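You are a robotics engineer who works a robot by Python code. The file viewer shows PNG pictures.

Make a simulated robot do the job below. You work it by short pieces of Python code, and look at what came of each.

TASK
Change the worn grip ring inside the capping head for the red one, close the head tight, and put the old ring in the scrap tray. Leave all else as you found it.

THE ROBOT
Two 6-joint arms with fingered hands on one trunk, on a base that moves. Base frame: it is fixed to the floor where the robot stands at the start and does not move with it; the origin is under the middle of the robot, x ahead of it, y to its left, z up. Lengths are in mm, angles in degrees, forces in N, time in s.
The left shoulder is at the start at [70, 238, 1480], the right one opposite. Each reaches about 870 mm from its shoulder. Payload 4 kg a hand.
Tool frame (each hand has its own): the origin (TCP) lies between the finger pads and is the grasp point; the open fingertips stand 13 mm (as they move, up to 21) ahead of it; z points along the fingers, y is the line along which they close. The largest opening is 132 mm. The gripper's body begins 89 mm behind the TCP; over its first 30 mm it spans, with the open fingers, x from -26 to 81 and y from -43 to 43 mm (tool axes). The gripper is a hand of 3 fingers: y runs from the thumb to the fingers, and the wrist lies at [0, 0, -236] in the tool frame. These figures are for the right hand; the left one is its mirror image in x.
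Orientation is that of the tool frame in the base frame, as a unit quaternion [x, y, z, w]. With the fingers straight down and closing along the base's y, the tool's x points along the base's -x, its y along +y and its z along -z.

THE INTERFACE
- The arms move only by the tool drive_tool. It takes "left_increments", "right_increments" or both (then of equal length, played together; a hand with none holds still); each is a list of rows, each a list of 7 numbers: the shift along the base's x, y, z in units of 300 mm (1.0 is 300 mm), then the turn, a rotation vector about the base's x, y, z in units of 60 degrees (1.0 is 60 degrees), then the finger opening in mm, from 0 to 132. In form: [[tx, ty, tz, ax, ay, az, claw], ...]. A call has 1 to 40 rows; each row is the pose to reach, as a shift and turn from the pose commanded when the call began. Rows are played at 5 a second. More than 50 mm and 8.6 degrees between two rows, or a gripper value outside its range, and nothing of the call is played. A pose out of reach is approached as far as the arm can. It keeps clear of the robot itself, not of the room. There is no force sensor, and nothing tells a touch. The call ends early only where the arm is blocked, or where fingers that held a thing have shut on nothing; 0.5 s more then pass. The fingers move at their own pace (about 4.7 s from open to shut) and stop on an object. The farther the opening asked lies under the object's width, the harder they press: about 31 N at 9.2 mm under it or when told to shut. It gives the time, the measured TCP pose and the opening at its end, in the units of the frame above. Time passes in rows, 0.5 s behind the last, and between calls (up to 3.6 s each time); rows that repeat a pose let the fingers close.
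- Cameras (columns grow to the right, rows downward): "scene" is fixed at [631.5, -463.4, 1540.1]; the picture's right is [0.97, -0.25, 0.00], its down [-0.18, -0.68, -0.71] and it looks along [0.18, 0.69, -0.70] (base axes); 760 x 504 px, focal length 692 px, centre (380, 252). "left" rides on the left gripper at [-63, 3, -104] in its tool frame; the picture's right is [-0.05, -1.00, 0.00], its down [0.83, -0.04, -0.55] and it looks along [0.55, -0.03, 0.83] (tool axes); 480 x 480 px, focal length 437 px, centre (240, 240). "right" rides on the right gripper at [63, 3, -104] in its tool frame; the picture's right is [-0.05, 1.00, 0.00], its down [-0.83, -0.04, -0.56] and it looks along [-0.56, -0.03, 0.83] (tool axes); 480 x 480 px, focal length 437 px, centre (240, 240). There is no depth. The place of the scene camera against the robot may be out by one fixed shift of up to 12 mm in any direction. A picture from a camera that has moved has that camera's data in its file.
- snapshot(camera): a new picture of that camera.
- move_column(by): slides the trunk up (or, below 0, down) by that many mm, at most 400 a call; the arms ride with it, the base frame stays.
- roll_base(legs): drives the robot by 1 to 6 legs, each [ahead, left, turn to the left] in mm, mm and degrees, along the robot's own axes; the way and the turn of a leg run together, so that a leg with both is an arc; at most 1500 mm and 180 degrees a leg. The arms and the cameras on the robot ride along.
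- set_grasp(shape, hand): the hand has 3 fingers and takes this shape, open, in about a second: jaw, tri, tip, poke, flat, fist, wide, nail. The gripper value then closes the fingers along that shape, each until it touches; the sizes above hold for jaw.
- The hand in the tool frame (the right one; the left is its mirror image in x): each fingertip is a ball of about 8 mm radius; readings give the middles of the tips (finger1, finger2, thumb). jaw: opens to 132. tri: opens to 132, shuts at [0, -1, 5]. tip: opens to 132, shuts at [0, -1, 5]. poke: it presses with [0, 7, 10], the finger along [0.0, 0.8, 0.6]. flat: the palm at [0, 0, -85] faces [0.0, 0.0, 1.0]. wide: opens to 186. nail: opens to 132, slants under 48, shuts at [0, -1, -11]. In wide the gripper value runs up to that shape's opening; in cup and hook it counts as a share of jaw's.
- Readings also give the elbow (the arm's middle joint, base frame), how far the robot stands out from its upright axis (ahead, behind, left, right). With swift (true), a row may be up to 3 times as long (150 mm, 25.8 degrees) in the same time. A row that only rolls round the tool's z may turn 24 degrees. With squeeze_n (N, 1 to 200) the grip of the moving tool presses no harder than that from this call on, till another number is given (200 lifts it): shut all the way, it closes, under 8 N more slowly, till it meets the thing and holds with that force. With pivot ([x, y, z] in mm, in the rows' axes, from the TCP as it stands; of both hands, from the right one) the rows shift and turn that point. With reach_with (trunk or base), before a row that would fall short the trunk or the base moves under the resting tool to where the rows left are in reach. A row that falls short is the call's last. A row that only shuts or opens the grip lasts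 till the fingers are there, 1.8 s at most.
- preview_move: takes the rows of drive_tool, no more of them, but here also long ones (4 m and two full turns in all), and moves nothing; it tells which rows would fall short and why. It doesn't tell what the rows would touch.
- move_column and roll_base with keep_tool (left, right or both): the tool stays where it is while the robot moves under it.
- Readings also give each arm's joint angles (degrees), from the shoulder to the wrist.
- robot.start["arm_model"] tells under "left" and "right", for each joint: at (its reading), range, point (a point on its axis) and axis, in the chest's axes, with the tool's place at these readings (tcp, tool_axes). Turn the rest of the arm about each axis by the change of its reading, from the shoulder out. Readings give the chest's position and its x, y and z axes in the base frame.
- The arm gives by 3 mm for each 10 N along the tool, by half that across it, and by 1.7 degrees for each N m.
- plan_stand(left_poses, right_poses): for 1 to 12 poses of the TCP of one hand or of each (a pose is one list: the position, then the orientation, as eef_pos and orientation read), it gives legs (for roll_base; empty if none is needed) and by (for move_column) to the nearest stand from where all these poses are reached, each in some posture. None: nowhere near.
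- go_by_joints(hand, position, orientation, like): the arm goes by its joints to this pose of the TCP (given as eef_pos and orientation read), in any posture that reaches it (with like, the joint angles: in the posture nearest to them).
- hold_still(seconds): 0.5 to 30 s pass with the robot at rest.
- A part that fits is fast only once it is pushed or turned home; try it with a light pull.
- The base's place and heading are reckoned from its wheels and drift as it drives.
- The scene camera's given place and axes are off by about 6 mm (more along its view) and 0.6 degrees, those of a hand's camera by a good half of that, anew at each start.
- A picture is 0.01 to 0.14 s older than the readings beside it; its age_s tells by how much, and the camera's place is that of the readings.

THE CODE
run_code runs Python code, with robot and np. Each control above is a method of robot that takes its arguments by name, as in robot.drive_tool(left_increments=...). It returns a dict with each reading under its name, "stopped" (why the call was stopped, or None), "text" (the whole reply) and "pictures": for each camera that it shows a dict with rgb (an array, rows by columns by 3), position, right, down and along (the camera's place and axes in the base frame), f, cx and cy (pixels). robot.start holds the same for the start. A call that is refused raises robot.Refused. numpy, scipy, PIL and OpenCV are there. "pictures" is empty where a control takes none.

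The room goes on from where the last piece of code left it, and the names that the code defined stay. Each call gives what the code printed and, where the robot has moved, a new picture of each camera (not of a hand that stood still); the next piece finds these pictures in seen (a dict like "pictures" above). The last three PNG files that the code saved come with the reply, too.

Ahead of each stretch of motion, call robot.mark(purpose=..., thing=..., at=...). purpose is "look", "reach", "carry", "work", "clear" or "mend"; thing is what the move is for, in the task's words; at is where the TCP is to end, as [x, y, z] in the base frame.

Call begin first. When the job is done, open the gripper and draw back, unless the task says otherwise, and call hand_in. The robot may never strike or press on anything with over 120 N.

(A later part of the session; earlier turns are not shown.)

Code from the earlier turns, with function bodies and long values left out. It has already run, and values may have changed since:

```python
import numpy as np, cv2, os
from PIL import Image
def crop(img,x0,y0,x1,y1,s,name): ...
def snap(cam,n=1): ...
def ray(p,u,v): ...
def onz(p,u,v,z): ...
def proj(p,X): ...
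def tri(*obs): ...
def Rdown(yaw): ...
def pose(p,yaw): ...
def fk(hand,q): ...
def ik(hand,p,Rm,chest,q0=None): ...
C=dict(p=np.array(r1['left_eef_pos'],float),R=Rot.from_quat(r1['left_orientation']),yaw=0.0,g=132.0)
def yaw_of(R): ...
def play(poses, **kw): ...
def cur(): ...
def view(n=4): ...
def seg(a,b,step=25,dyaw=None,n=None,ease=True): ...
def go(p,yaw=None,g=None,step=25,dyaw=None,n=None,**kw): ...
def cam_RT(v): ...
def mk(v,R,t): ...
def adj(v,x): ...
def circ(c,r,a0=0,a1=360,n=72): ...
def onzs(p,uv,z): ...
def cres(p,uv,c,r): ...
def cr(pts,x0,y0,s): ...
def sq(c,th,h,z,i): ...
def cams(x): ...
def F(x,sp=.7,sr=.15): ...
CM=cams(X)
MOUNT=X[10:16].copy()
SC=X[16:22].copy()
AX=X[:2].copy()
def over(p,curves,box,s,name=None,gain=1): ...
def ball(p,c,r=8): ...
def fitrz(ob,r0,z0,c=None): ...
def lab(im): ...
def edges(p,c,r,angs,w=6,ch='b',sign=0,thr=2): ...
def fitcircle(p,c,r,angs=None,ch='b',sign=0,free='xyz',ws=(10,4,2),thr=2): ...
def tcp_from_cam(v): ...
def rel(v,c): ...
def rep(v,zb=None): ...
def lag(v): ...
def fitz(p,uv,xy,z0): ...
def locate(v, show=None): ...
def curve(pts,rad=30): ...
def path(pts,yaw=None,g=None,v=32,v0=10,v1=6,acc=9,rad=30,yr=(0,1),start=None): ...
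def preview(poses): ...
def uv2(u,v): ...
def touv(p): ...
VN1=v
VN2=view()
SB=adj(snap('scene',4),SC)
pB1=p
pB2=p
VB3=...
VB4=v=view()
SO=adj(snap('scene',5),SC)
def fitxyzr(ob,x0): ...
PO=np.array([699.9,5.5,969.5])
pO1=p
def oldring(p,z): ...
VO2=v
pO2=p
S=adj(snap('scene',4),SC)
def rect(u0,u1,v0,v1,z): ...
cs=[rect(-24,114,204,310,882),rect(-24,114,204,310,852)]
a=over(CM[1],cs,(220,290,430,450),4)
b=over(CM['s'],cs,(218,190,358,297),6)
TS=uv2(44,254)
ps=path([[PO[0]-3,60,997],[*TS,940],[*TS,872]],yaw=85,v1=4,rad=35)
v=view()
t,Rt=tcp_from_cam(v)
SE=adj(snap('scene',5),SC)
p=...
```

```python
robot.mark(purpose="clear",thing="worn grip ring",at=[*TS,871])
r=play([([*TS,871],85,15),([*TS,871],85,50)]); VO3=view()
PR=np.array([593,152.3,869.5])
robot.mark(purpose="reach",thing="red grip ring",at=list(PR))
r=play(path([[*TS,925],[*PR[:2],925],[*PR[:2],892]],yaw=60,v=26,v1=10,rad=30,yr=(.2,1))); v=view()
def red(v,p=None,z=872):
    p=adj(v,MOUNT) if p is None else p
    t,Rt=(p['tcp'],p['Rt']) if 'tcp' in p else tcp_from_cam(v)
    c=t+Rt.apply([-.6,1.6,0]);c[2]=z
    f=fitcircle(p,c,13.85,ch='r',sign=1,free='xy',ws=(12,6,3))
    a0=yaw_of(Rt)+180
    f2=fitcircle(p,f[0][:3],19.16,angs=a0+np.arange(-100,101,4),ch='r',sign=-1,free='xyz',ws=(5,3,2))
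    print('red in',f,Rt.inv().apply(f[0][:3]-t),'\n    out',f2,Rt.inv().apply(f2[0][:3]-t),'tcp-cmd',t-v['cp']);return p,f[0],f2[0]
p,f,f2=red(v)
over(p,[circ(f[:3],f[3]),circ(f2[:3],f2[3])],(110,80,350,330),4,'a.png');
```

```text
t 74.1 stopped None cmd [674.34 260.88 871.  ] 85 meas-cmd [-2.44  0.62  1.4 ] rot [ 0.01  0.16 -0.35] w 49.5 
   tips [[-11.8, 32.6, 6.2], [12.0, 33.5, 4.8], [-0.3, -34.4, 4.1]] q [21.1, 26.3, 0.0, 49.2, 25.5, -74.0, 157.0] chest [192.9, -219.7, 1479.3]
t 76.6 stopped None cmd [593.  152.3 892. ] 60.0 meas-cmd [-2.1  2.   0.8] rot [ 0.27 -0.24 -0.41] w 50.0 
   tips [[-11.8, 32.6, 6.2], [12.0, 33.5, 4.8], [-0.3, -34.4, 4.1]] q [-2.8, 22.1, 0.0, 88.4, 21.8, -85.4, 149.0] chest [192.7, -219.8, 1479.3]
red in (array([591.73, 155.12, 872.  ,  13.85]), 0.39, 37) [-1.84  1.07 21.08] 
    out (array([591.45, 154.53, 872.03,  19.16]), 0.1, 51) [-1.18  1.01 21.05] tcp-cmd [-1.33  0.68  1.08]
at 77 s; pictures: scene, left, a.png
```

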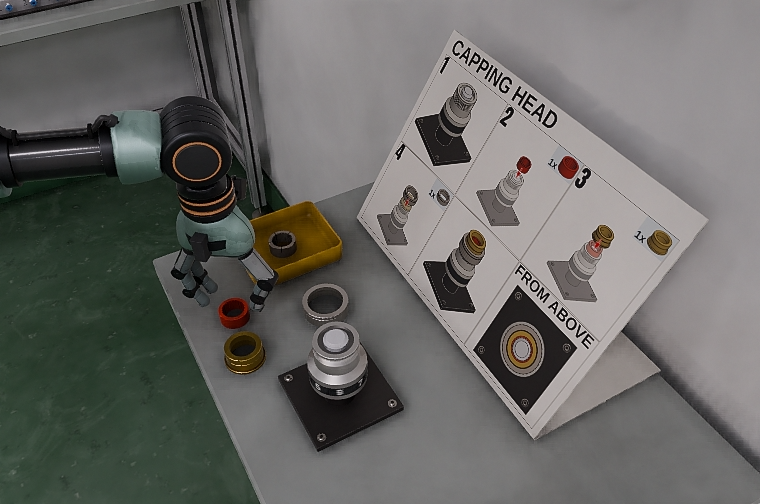

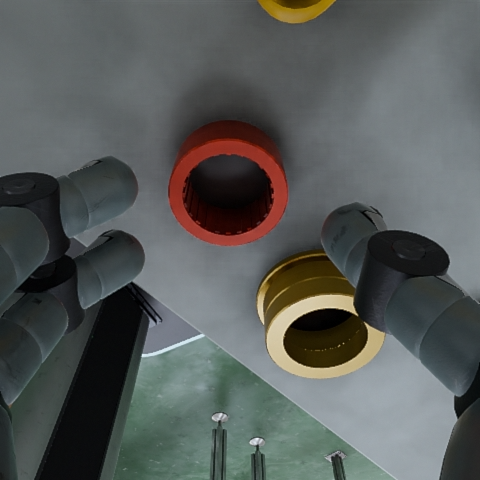

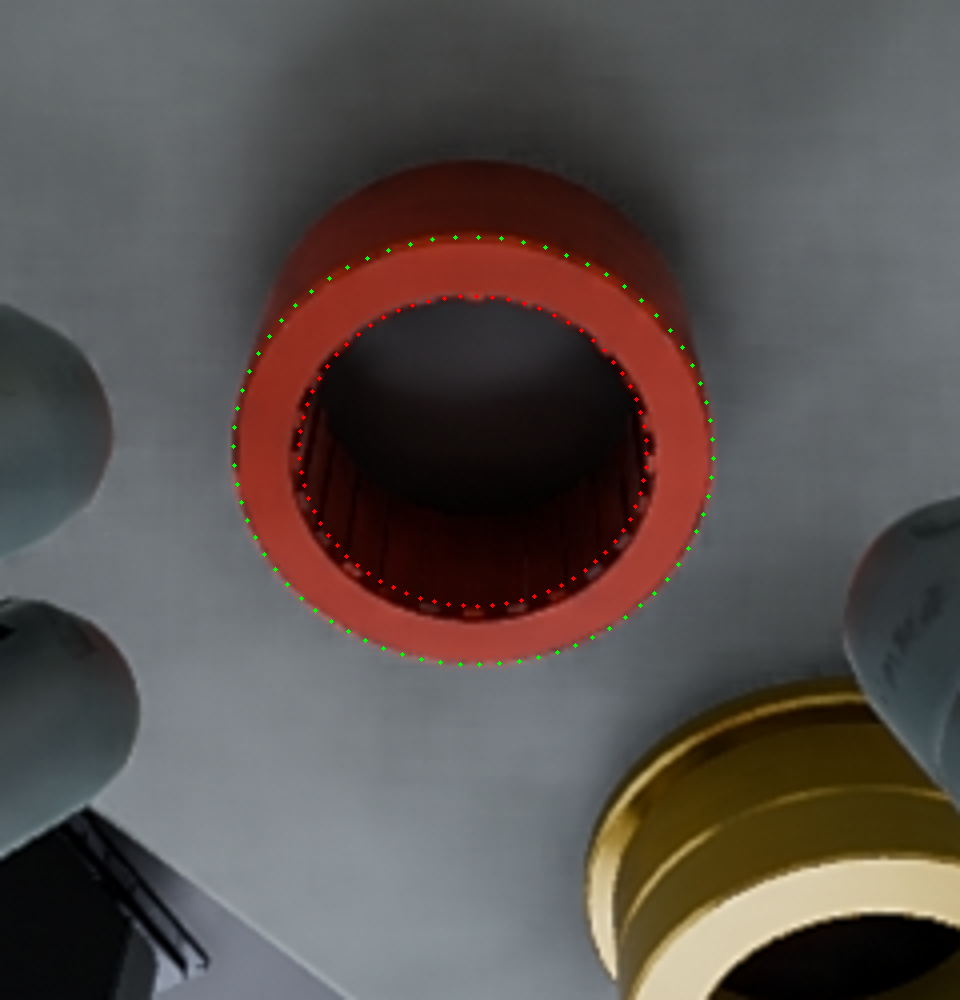

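```python
PR=np.array([593.6,152.7,869.0])
robot.mark(purpose="reach",thing="red grip ring",at=list(PR))
r=play(seg(cur(),(PR,60,50),step=9)+[(PR,60,15),(PR,60,15)],squeeze_n=12); VR1=v=view()
p,f,f2=red(v)
if 27<r['left_gripper_width']<37 and r['stopped'] is None:
    robot.mark(purpose="carry",thing="red grip ring",at=[699.6,5.0,969])
    r=play(path([[*PR[:2],1000],[699.6,5.0,1002],[699.6,5.0,984]],v0=6,v1=5,rad=40)); VR2=v=view();p=locate(v);pR2=p
    p,f,f2=red(v,p,987)
    S=adj(snap('scene',4),SC)
    print('scene',fitcircle(S,f2[:3],13.85,ch='r',sign=1,free='xy',ws=(3,2)))
    over(S,[],(275,280,395,405),8,'a.png');over(p,[circ(f2[:3],f2[3]),circ([*AX,956.3],25.4)],(110,20,350,330),4,'b.png')
```

```text
t 79.0 stopped None cmd [593.6 152.7 869. ] 60 meas-cmd [-2.3 -0.4  0.8] rot [ 0.31 -0.08 -0.16] w 32.7 
   tips [[-11.7, 23.8, 5.3], [12.0, 23.3, 5.2], [0.1, -23.9, 2.4]] q [-1.6, 20.3, 0.0, 83.4, 20.4, -81.9, 147.6] chest [191.8, -219.4, 1479.3]
red in (array([592.18, 151.28, 872.  ,  13.85]), 0.43, 34) [-0.07  1.11 -1.94] 
    out (array([592.76, 152.64, 872.46,  19.16]), 0.12, 45) [-1.52  1.29 -2.4 ] tcp-cmd [-0.49 -2.03  1.06]
t 82.1 stopped None cmd [699.6   5.  984. ] 60.0 meas-cmd [-2.4  1.3  0.6] rot [ 0.31 -0.08 -0.16] w 31.3 
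   tips [[-12.1, 23.4, 5.0], [12.0, 23.3, 5.2], [-0.5, -24.0, 4.0]] q [16.7, -1.9, 0.0, 86.2, -2.0, -102.6, 150.0] chest [192.6, -219.7, 1479.2]
yaw 60 cmd [699.6   5.  984. ] tcp-cmd [-1.25 -1.55  0.75] rot [ 0.09 -0.01  0.  ] 2 1.8
red in (array([697.27,   4.97, 987.  ,  13.85]), 0.48, 30) [-0.78  1.7  -2.25] 
    out (array([698.18,   5.37, 986.73,  19.16]), 0.18, 45) [-1.58  1.12 -1.97] tcp-cmd [-1.25 -1.55  0.75]
scene (array([697.96,   5.63, 986.73,  13.85]), 0.33, 60)
at 82 s; pictures: scene, left, a.png, b.png
```

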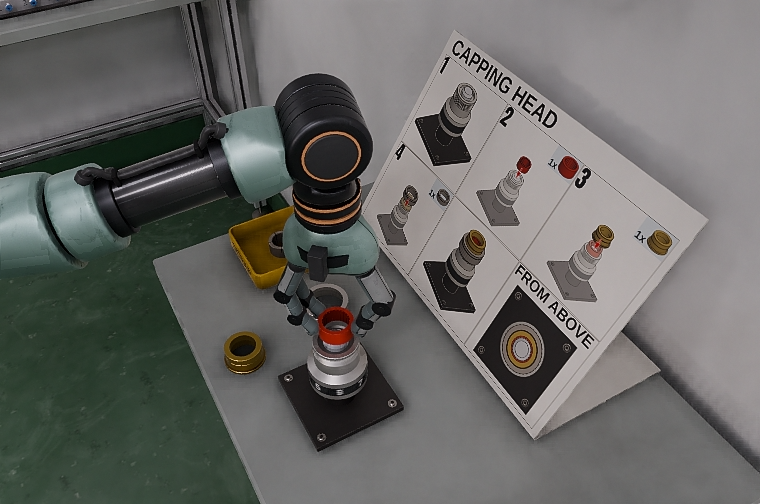

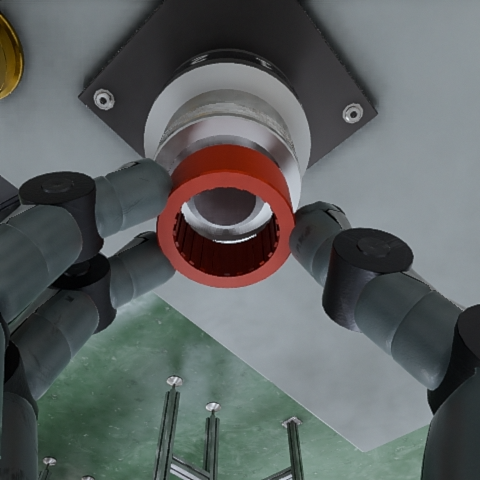

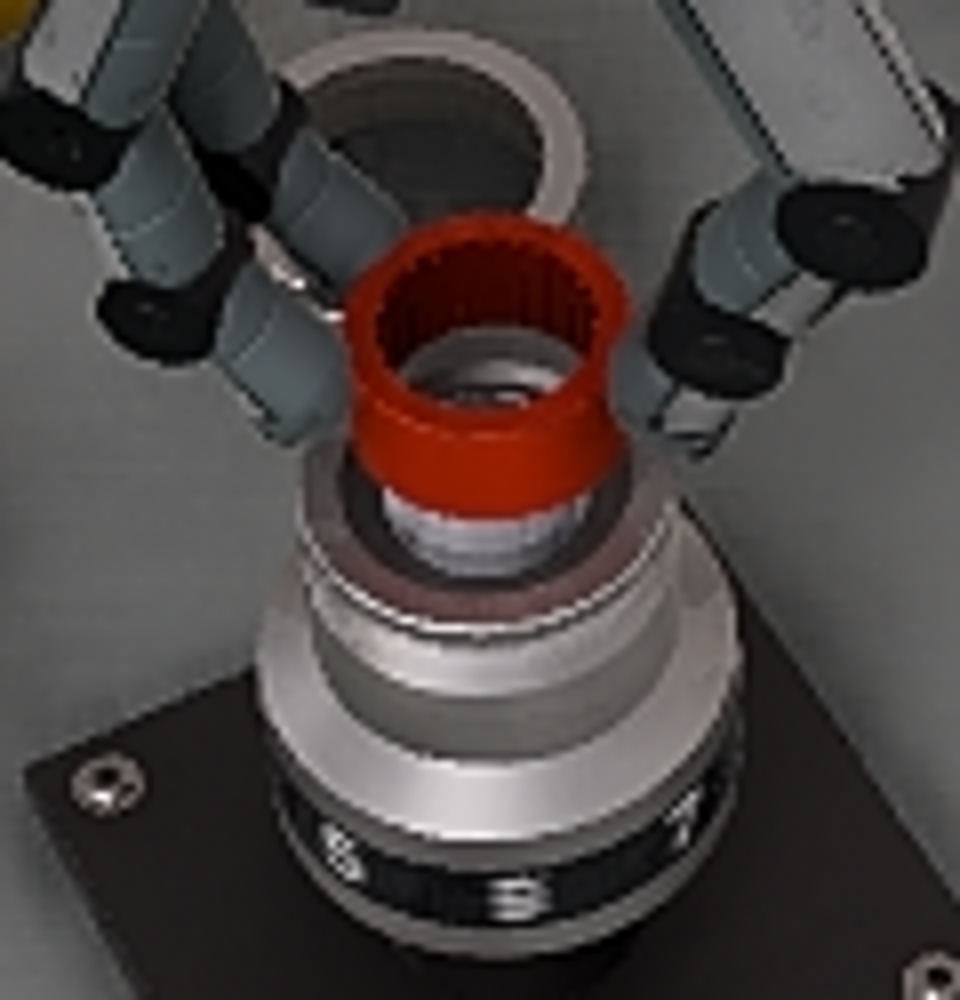

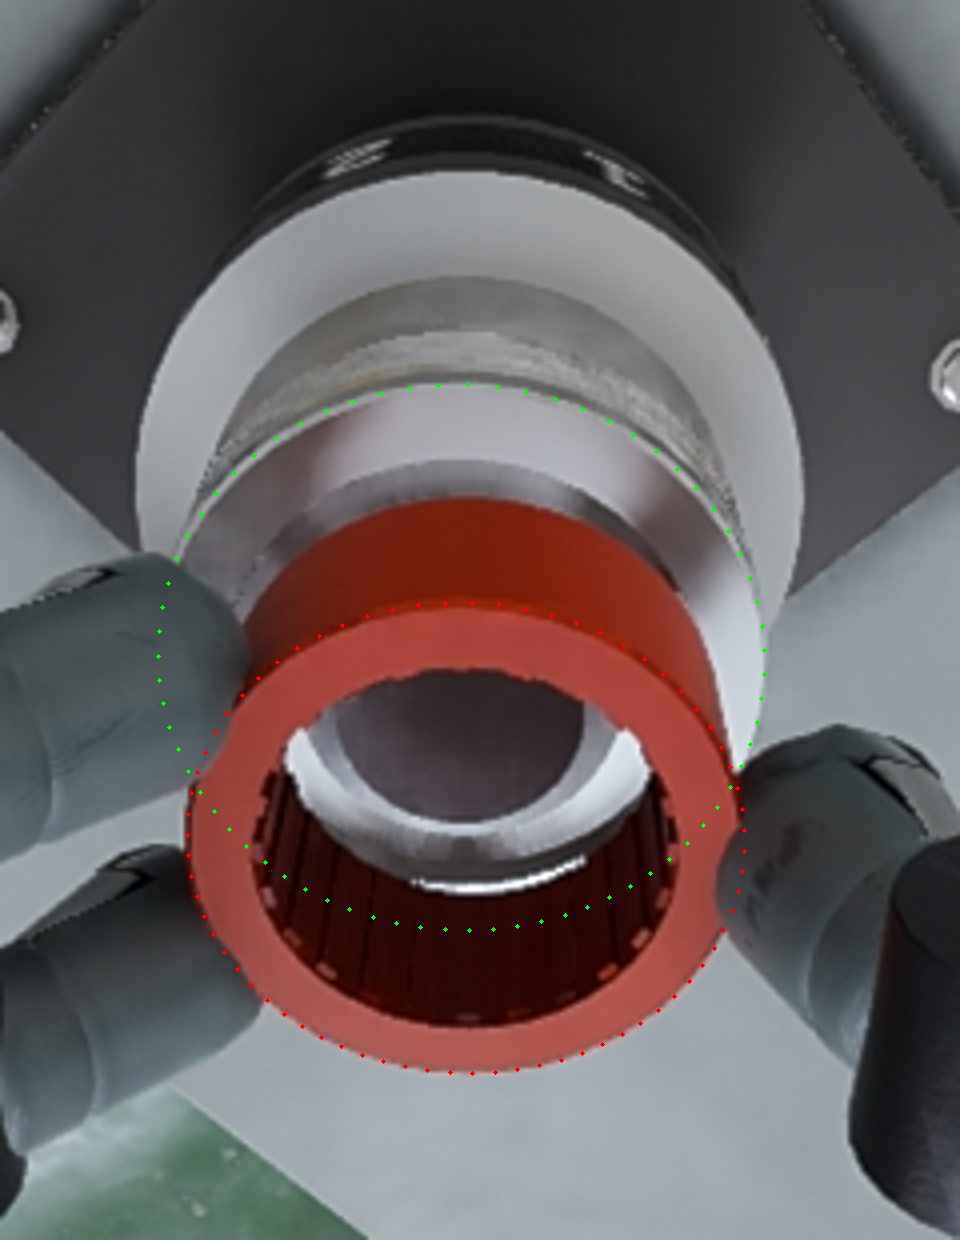

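```python
PS=np.array([697.8,3.6])
r=play([([*PS,981],60,15),([*PS,978],60,15),([*PS,976],60,15)]); v=view();p=locate(v)
p,f,f2=red(v,p,979)
S=adj(snap('scene',4),SC)
print('scene',fitcircle(S,f2[:3],13.85,ch='r',sign=1,free='xy',ws=(3,2)))
```

```text
t 82.9 stopped None cmd [697.8   3.6 976. ] 60 meas-cmd [-1.1  1.6 -0.7] rot [ 0.31 -0.08 -0.16] w 31.3 
   tips [[-12.1, 23.4, 5.0], [12.0, 23.3, 5.2], [-0.5, -24.0, 4.0]] q [16.2, -2.0, 0.0, 85.4, -2.1, -101.4, 150.1] chest [192.7, -220.0, 1479.2]
yaw 60 cmd [697.8   3.6 976. ] tcp-cmd [-1.43 -1.    0.44] rot [ 0.06 -0.03  0.03] 2 1.7
red in (array([695.45,   4.35, 979.  ,  13.85]), 0.45, 33) [-1.06  1.67 -2.56] 
    out (array([696.14,   4.46, 978.3 ,  19.16]), 0.17, 45) [-1.5   1.12 -1.87] tcp-cmd [-1.43 -1.    0.44]
scene (array([696.12,   4.77, 978.3 ,  13.85]), 0.32, 60)
at 83 s; pictures: scene, left
```

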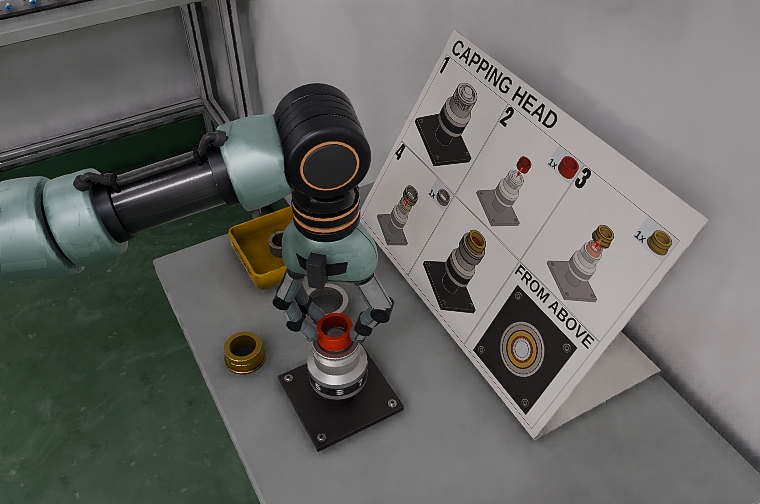

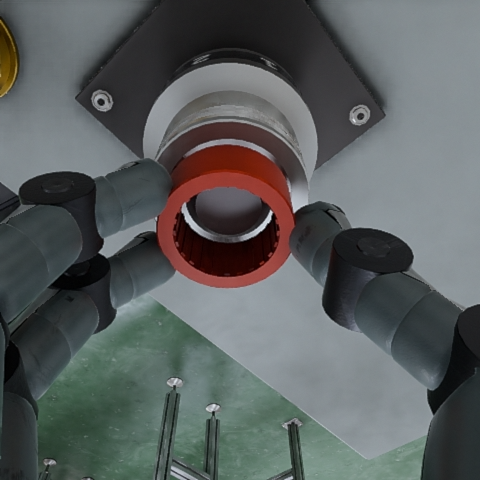

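```python
PS=np.array([698.0,3.2])
r=play([([*PS,z],60,15) for z in (973,970.5,968.5,967)]); v=view();p=locate(v)
p,f,f2=red(v,p,971.5)
S=adj(snap('scene',4),SC)
print('scene',fitcircle(S,f2[:3],13.85,ch='r',sign=1,free='xy',ws=(3,2)))
Image.fromarray(np.hstack([over(w,[],(295,300,380,405),8) for w in (SO,S)])).save('a.png');over(p,[circ([*AX,971],19.16)],(110,60,350,330),4,'b.png');
```

```text
t 84.2 stopped None cmd [698.    3.2 967. ] 60 meas-cmd [-2.3 -0.5  0.5] rot [ 0.37 -0.18 -0.16] w 31.4 
   tips [[-12.1, 23.4, 5.0], [12.0, 23.3, 5.2], [-0.5, -24.0, 4.0]] q [16.1, -2.1, 0.0, 84.1, -2.3, -99.9, 150.1] chest [192.5, -220.5, 1480.0]
yaw 60 cmd [698.    3.2 967. ] tcp-cmd [-1.86 -1.58  1.57] rot [ 0.07 -0.09  0.02] 2 2.0
red in (array([696.41,   4.47, 971.5 ,  13.85]), 0.33, 36) [-2.61  1.19 -2.93] 
    out (array([695.99,   3.6 , 971.03,  19.16]), 0.14, 45) [-1.65  1.12 -2.46] tcp-cmd [-1.86 -1.58  1.57]
scene (array([695.83,   3.47, 971.03,  13.85]), 0.35, 60)
at 84 s; pictures: scene, left, a.png, b.png
```

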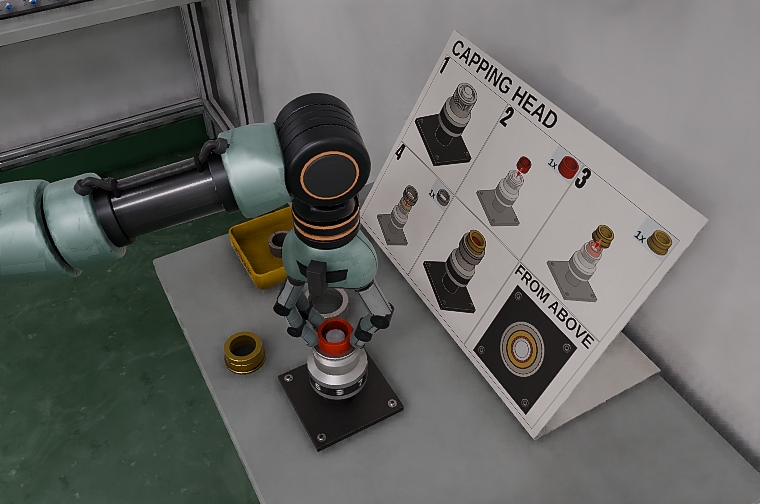

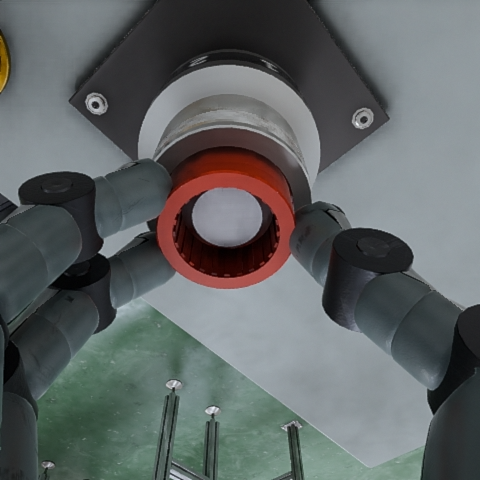

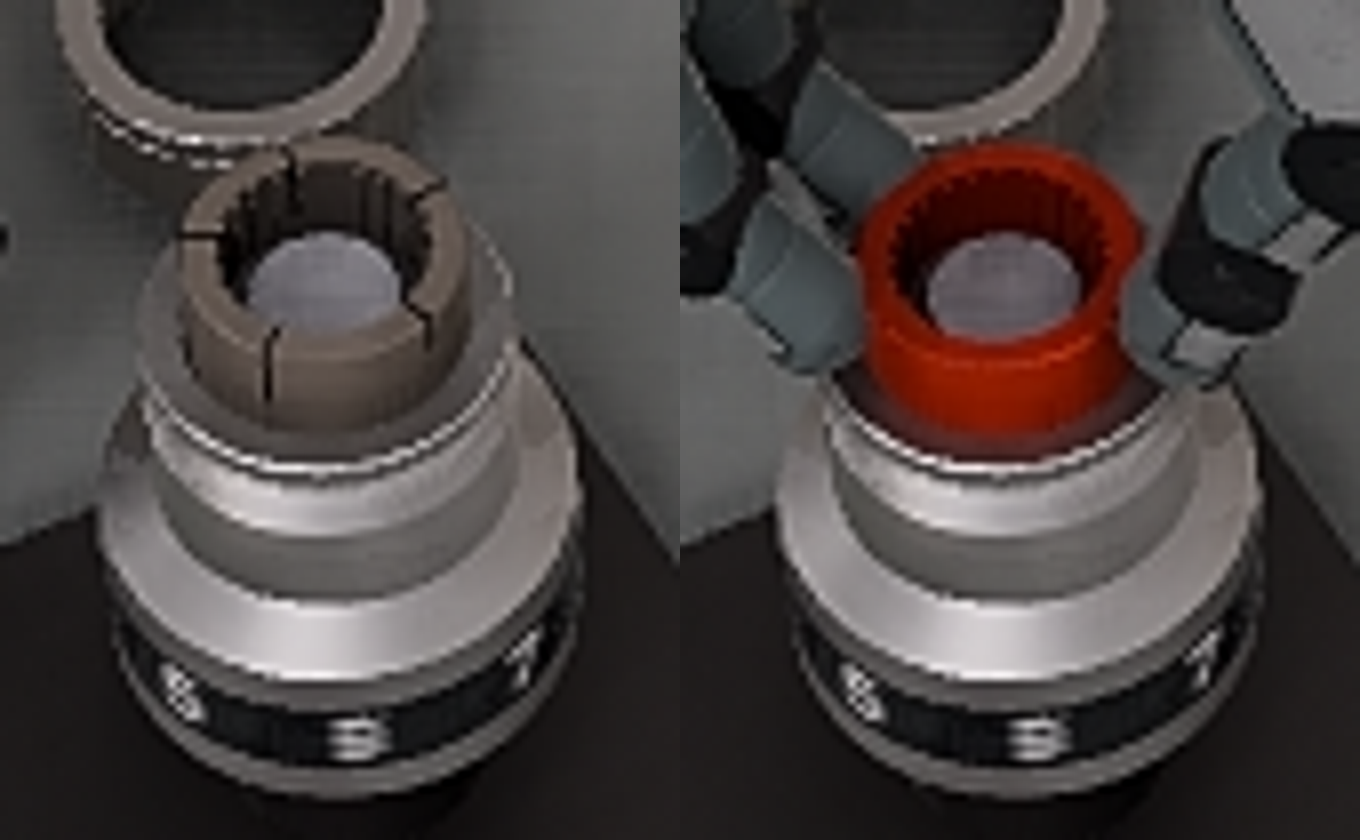

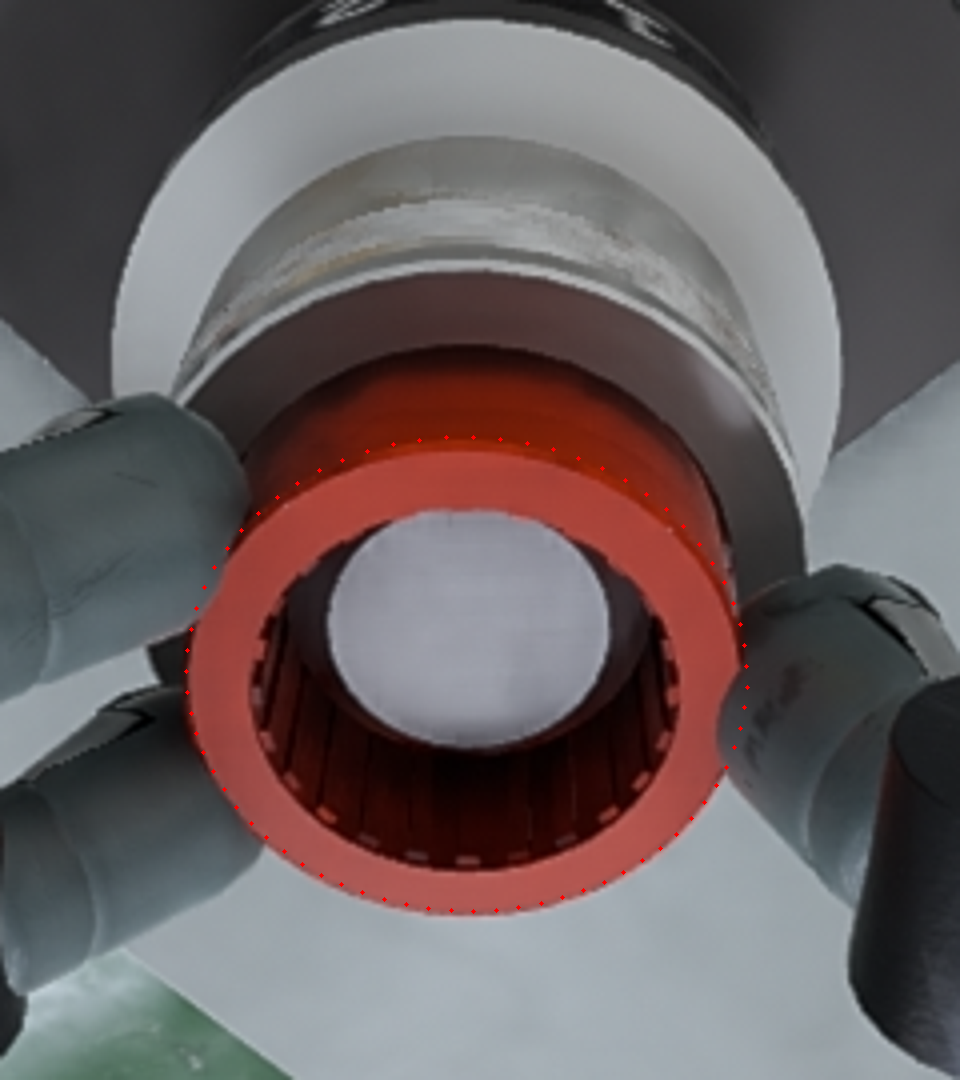

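```python
robot.mark(purpose="clear",thing="red grip ring",at=[698.3,3.6,968])
r=play([([698.3,3.6,968],60,15),([698.3,3.6,968],60,56)]); v=view();p=locate(v);red(v,p,971.2)
PB2=np.array([598.1,86.3,870.5])
robot.mark(purpose="reach",thing="brass sleeve of the capping head",at=list(PB2))
r=play(path([[698.3,3.6,1004],[*PB2[:2],1002],[*PB2[:2],896]],g=58,v0=8,v1=10,rad=35)); v=view();p=adj(v,MOUNT);t,Rt=tcp_from_cam(v)
fb=fitcircle(p,[596.5,87.5,877.3],16.18,sign=1,ch='l');q=rel(v,fb[0]);print('brass',fb,q)
SR=adj(snap('scene',4),SC);print('scene red',fitcircle(SR,[*AX,971],13.85,ch='r',sign=1,free='xy',ws=(3,2)))
d=Rt.apply(q-[-.8,1.6,-6.8]);print(C['p']+d)
assert np.linalg.norm(C['p']+d-PB2)<4
PB2=C['p']+d
r=play(seg(cur(),(PB2,60,58),step=9)+[(PB2,60,25),(PB2,60,25)],squeeze_n=14); v=view();p=adj(v,MOUNT)
fb=fitcircle(p,[596.5,87.5,877.3],16.18,sign=1,ch='l');q=rel(v,fb[0]);print('brass',fb,q)
assert 35<r['left_gripper_width']<43 and r['stopped'] is None
robot.mark(purpose="carry",thing="brass sleeve of the capping head",at=[698.6,4.2,973])
r=play(path([[*PB2[:2],1012],[698.6,4.2,1010],[698.6,4.2,993]],v0=6,v1=5,rad=35)); v=view();p=locate(v)
fb=fitcircle(p,[*AX,1000.5],16.18,sign=1,ch='l');print('brass',fb,p['Rt'].inv().apply(fb[0][:3]-p['tcp']))
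S=adj(snap('scene',4),SC)
over(S,[circ(fb[0][:3],16.18,n=30)],(275,270,395,405),8,'a.png');Image.fromarray(np.hstack([over(w,[],(110,20,350,330),3) for w in (pB2,p)])).save('b.png')
```

```text
t 85.6 stopped None cmd [698.3   3.6 968. ] 60 meas-cmd [-2.2 -0.9 -0.6] rot [ 0.31 -0.08 -0.16] w 55.4 
   tips [[-11.9, 34.7, 5.0], [11.9, 34.5, 5.0], [-0.3, -37.0, 4.1]] q [16.1, -2.1, 0.0, 84.1, -2.2, -99.9, 150.1] chest [194.1, -219.6, 1478.3]
yaw 60 cmd [698.3   3.6 968. ] tcp-cmd [-1.72 -1.98  0.41] rot [ 0.06 -0.03  0.  ] 2 1.6
red in (array([696.11,   2.47, 971.2 ,  13.85]), 0.49, 35) [-0.5   0.83 -2.79] 
    out (array([696.09,   3.22, 970.68,  19.16]), 0.1, 51) [-1.14  1.22 -2.27] tcp-cmd [-1.72 -1.98  0.41]
t 88.1 stopped None cmd [598.1  86.3 896. ] 60.0 meas-cmd [-2.6  2.5  0.7] rot [ 0.16 -0.04 -0.16] w 57.4 
   tips [[-12.0, 36.3, 5.0], [12.7, 36.4, 4.5], [-0.6, -37.5, 4.2]] q [-2.1, 11.7, 0.0, 91.9, 11.6, -89.5, 150.3] chest [193.6, -219.2, 1478.3]
brass (array([597.46,  86.28, 877.47,  16.18]), 0.1, 60) [-0.19  1.1  19.49]
scene red (array([696.05,   3.35, 971.  ,  13.85]), 0.28, 60)
[598.26  85.53 869.71]
t 90.4 stopped None cmd [598.26  85.53 869.71] 60 meas-cmd [-2.46  1.17  0.29] rot [ 0.31 -0.08 -0.16] w 39.5 
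   tips [[-11.8, 27.0, 4.9], [12.3, 27.5, 5.2], [-0.4, -27.5, 2.9]] q [-1.6, 10.8, 0.0, 86.7, 10.6, -84.9, 149.3] chest [192.9, -219.4, 1478.0]
brass (array([595.82,  86.84, 878.71,  16.18]), 0.11, 60) [-1.01  1.47 -7.36]
t 93.2 stopped None cmd [698.6   4.2 993. ] 60.0 meas-cmd [-1.   2.1  0.5] rot [ 0.31 -0.08 -0.16] w 39.0 
   tips [[-11.8, 27.0, 4.9], [12.3, 27.5, 5.2], [-0.4, -27.5, 2.9]] q [16.7, -2.0, 0.0, 87.9, -2.2, -104.3, 150.0] chest [192.6, -220.3, 1479.9]
yaw 60 cmd [698.6   4.2 993. ] tcp-cmd [-1.99 -0.99  0.8 ] rot [ 0.02 -0.    0.04] 2 1.3
brass (array([ 696.08,    5.23, 1001.46,   16.18]), 0.2, 59) [-1.48  1.47 -7.66]
at 93 s; pictures: scene, left, a.png, b.png
```

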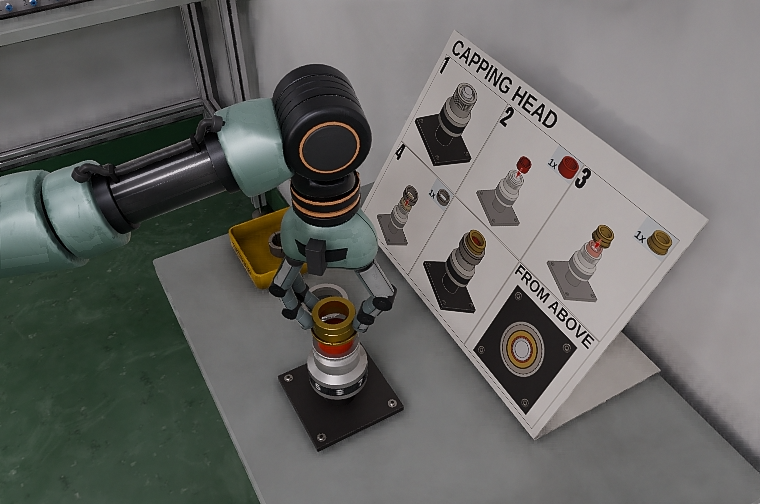

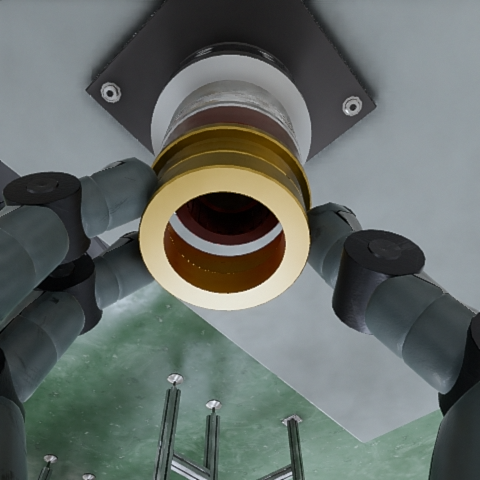

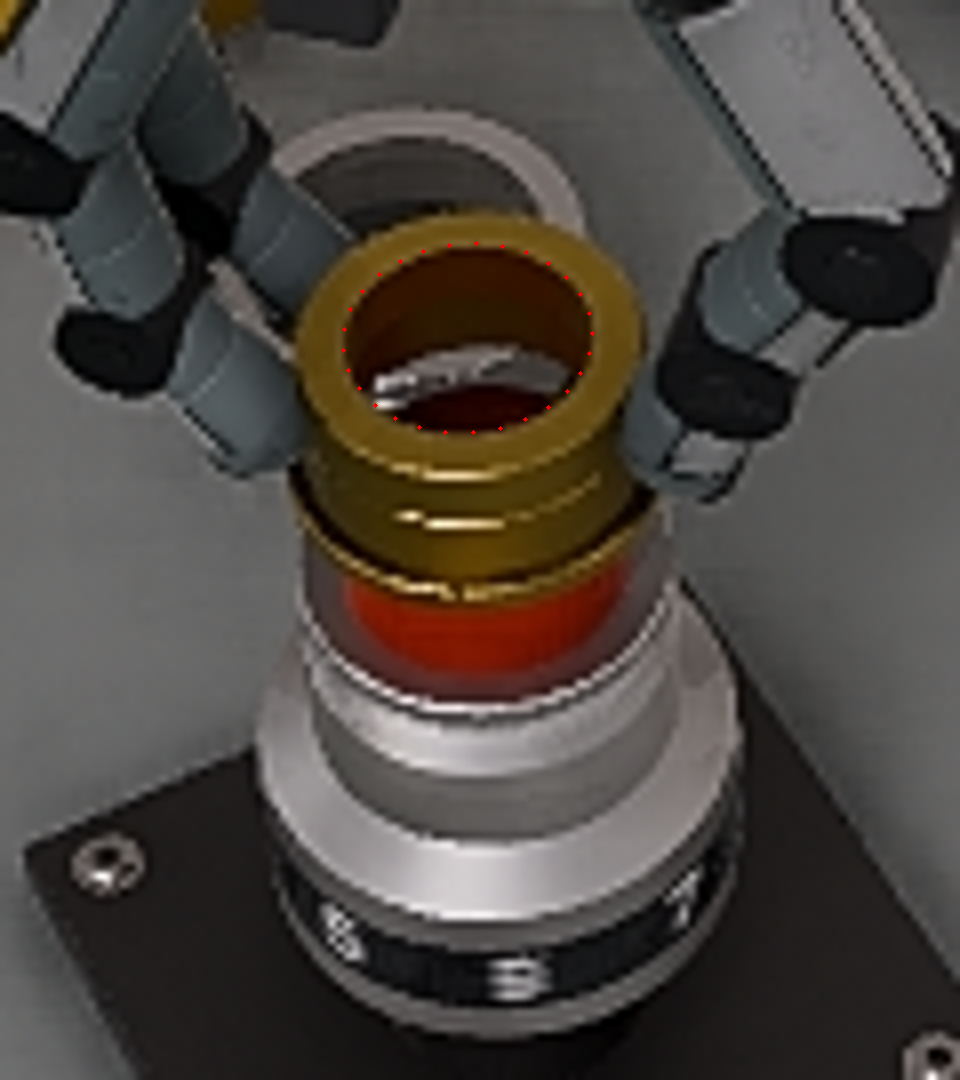

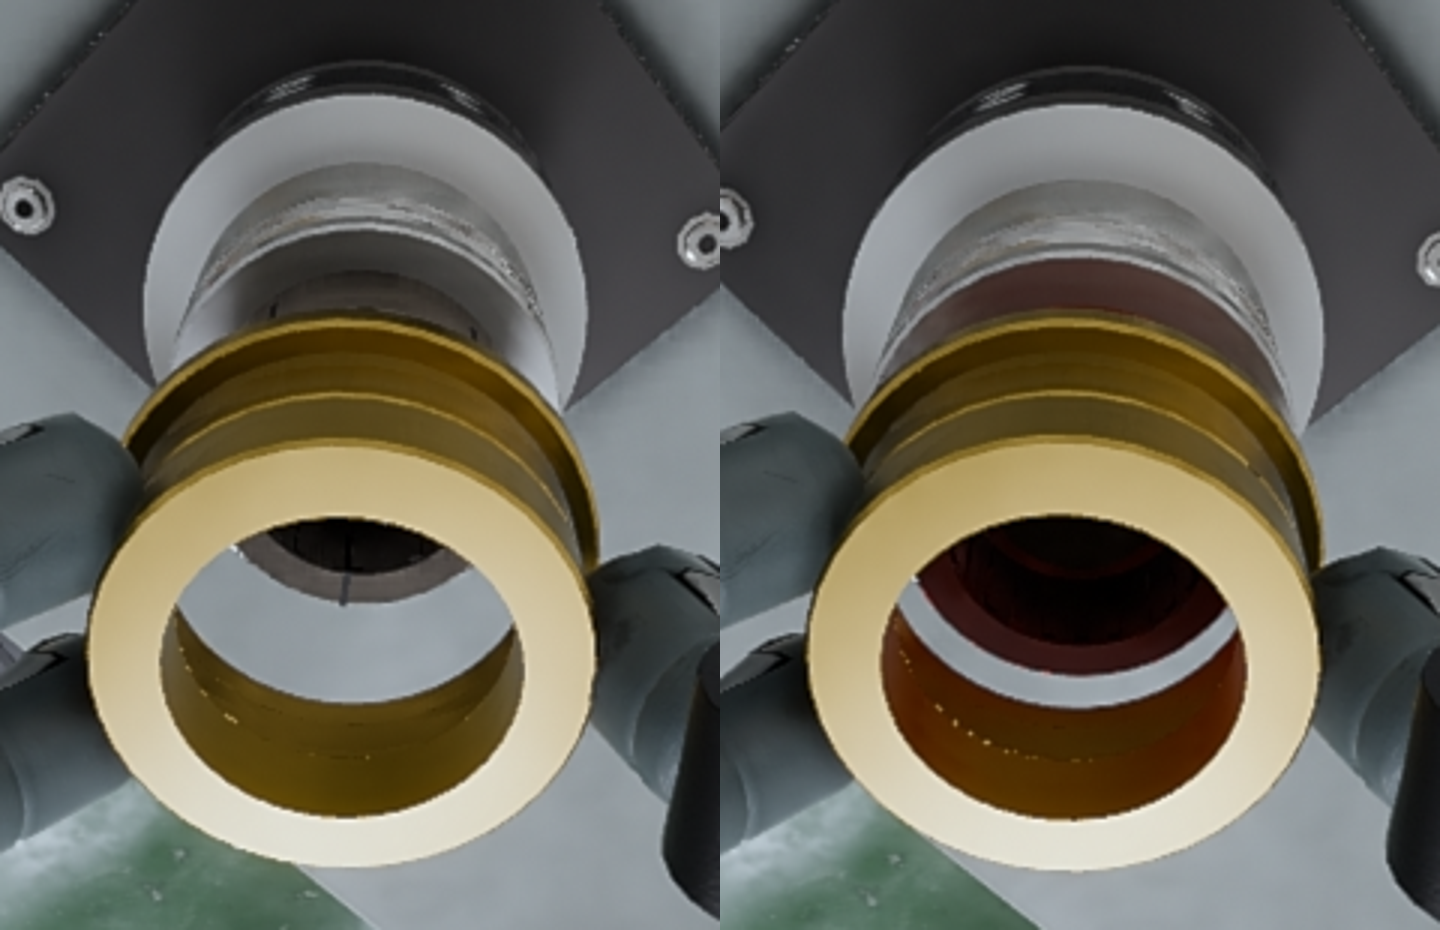

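```python
PS=np.array([698.7,2.8])
r=play([([*PS,z],60,25) for z in (990,987.5)]); v=view();p=locate(v)
fb=fitcircle(p,[*AX,996],16.18,sign=1,ch='l');print('brass',fb,p['Rt'].inv().apply(fb[0][:3]-p['tcp']))
e=np.array([696.2,3.7])-fb[0][:2];assert np.linalg.norm(e)<1.5
PS=PS+.7*e
r=play([([*PS,z],60,25) for z in (985.5,983,980,977,974,971.5)]); v=view();p=locate(v)
fb=fitcircle(p,[*AX,982],16.18,sign=1,ch='l');print('brass',fb,p['Rt'].inv().apply(fb[0][:3]-p['tcp']))
S=adj(snap('scene',4),SC)
Image.fromarray(np.hstack([over(w,[],(295,300,380,405),8) for w in (SB,S)])).save('a.png');Image.fromarray(np.hstack([over(w,[],(110,20,350,330),3) for w in (pB1,p)])).save('b.png')
```

```text
t 94.0 stopped None cmd [698.7   2.8 987.5] 60 meas-cmd [-1.   0.4  0.4] rot [ 0.31 -0.08 -0.16] w 39.3 
   tips [[-11.8, 27.0, 4.9], [12.3, 27.5, 5.2], [-0.4, -27.5, 2.9]] q [16.6, -2.3, 0.0, 87.0, -2.5, -103.3, 150.0] chest [192.6, -220.7, 1480.0]
yaw 60 cmd [698.7   2.8 987.5] tcp-cmd [-1.66 -2.33  0.7 ] rot [ 0.08 -0.03  0.04] 2 1.7
brass (array([696.38,   2.14, 995.66,  16.18]), 0.11, 60) [-1.13  1.41 -7.45]
Traceback (most recent call last):
  File "code42", line 5, in <module>
    e=np.array([696.2,3.7])-fb[0][:2];assert np.linalg.norm(e)<1.5
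                                             ^^^^^^^^^^^^^^^^^^^^^
AssertionError
at 94 s; pictures: scene, left
```

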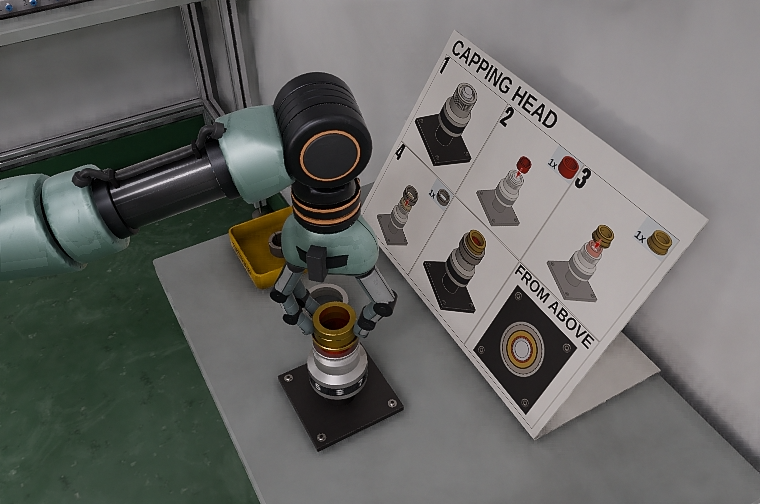

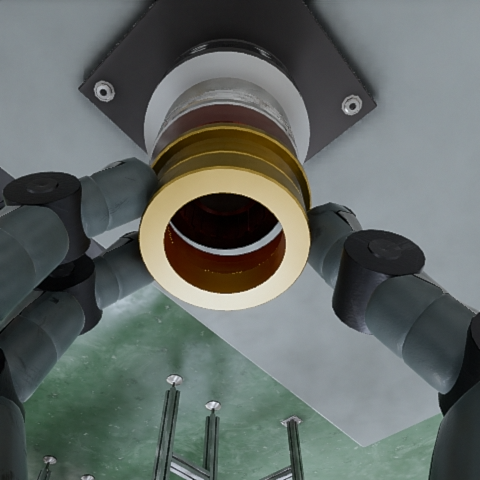

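```python
PS=np.array([698.6,3.7])
r=play([([*PS,z],60,25) for z in (986.5,984.5,982)]); v=view();p=locate(v)
fb=fitcircle(p,[*AX,990.5],16.18,sign=1,ch='l');print('brass',fb,p['Rt'].inv().apply(fb[0][:3]-p['tcp']))
assert fb[0][2]<991.3
e=np.array([696.3,4.0])-fb[0][:2];PS=PS+.4*e
r=play([([*PS,z],60,25) for z in (979,976,973.5,971.5)]); v=view();p=locate(v)
fb=fitcircle(p,[*AX,982],16.18,sign=1,ch='l');print('brass',fb,p['Rt'].inv().apply(fb[0][:3]-p['tcp']))
S=adj(snap('scene',4),SC)
Image.fromarray(np.hstack([over(w,[],(295,300,380,405),8) for w in (SB,S)])).save('a.png');Image.fromarray(np.hstack([over(w,[],(110,20,350,330),3) for w in (pB1,p)])).save('b.png')
```

```text
t 94.8 stopped None cmd [698.6   3.7 982. ] 60 meas-cmd [-2.1  0.6 -0.7] rot [ 0.31 -0.08 -0.16] w 39.0 
   tips [[-11.8, 27.0, 4.9], [12.3, 27.5, 5.2], [-0.4, -27.5, 2.9]] q [16.4, -2.0, 0.0, 86.3, -2.2, -102.4, 150.0] chest [192.8, -220.6, 1479.9]
yaw 60 cmd [698.6   3.7 982. ] tcp-cmd [-1.88 -1.32  0.21] rot [0.06 0.01 0.06] 2 1.7
brass (array([696.16,   4.33, 989.78,  16.18]), 0.21, 60) [-1.42  1.46 -7.57]
t 96.1 stopped None cmd [698.65   3.57 971.5 ] 60 meas-cmd [-3.25 -0.27  1.5 ] rot [ 0.41 -0.03 -0.16] w 39.0 
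   tips [[-11.8, 27.0, 4.9], [12.3, 27.5, 5.2], [-0.4, -27.5, 2.9]] q [16.3, -2.2, 0.0, 84.8, -2.4, -100.8, 150.1] chest [192.2, -220.6, 1480.0]
yaw 60 cmd [698.65   3.57 971.5 ] tcp-cmd [-2.14 -2.05  2.07] rot [ 0.08 -0.05  0.05] 2 2.2
brass (array([695.93,   3.27, 981.3 ,  16.18]), 0.1, 60) [-1.24  1.38 -7.73]
at 96 s; pictures: scene, left, a.png, b.png
```

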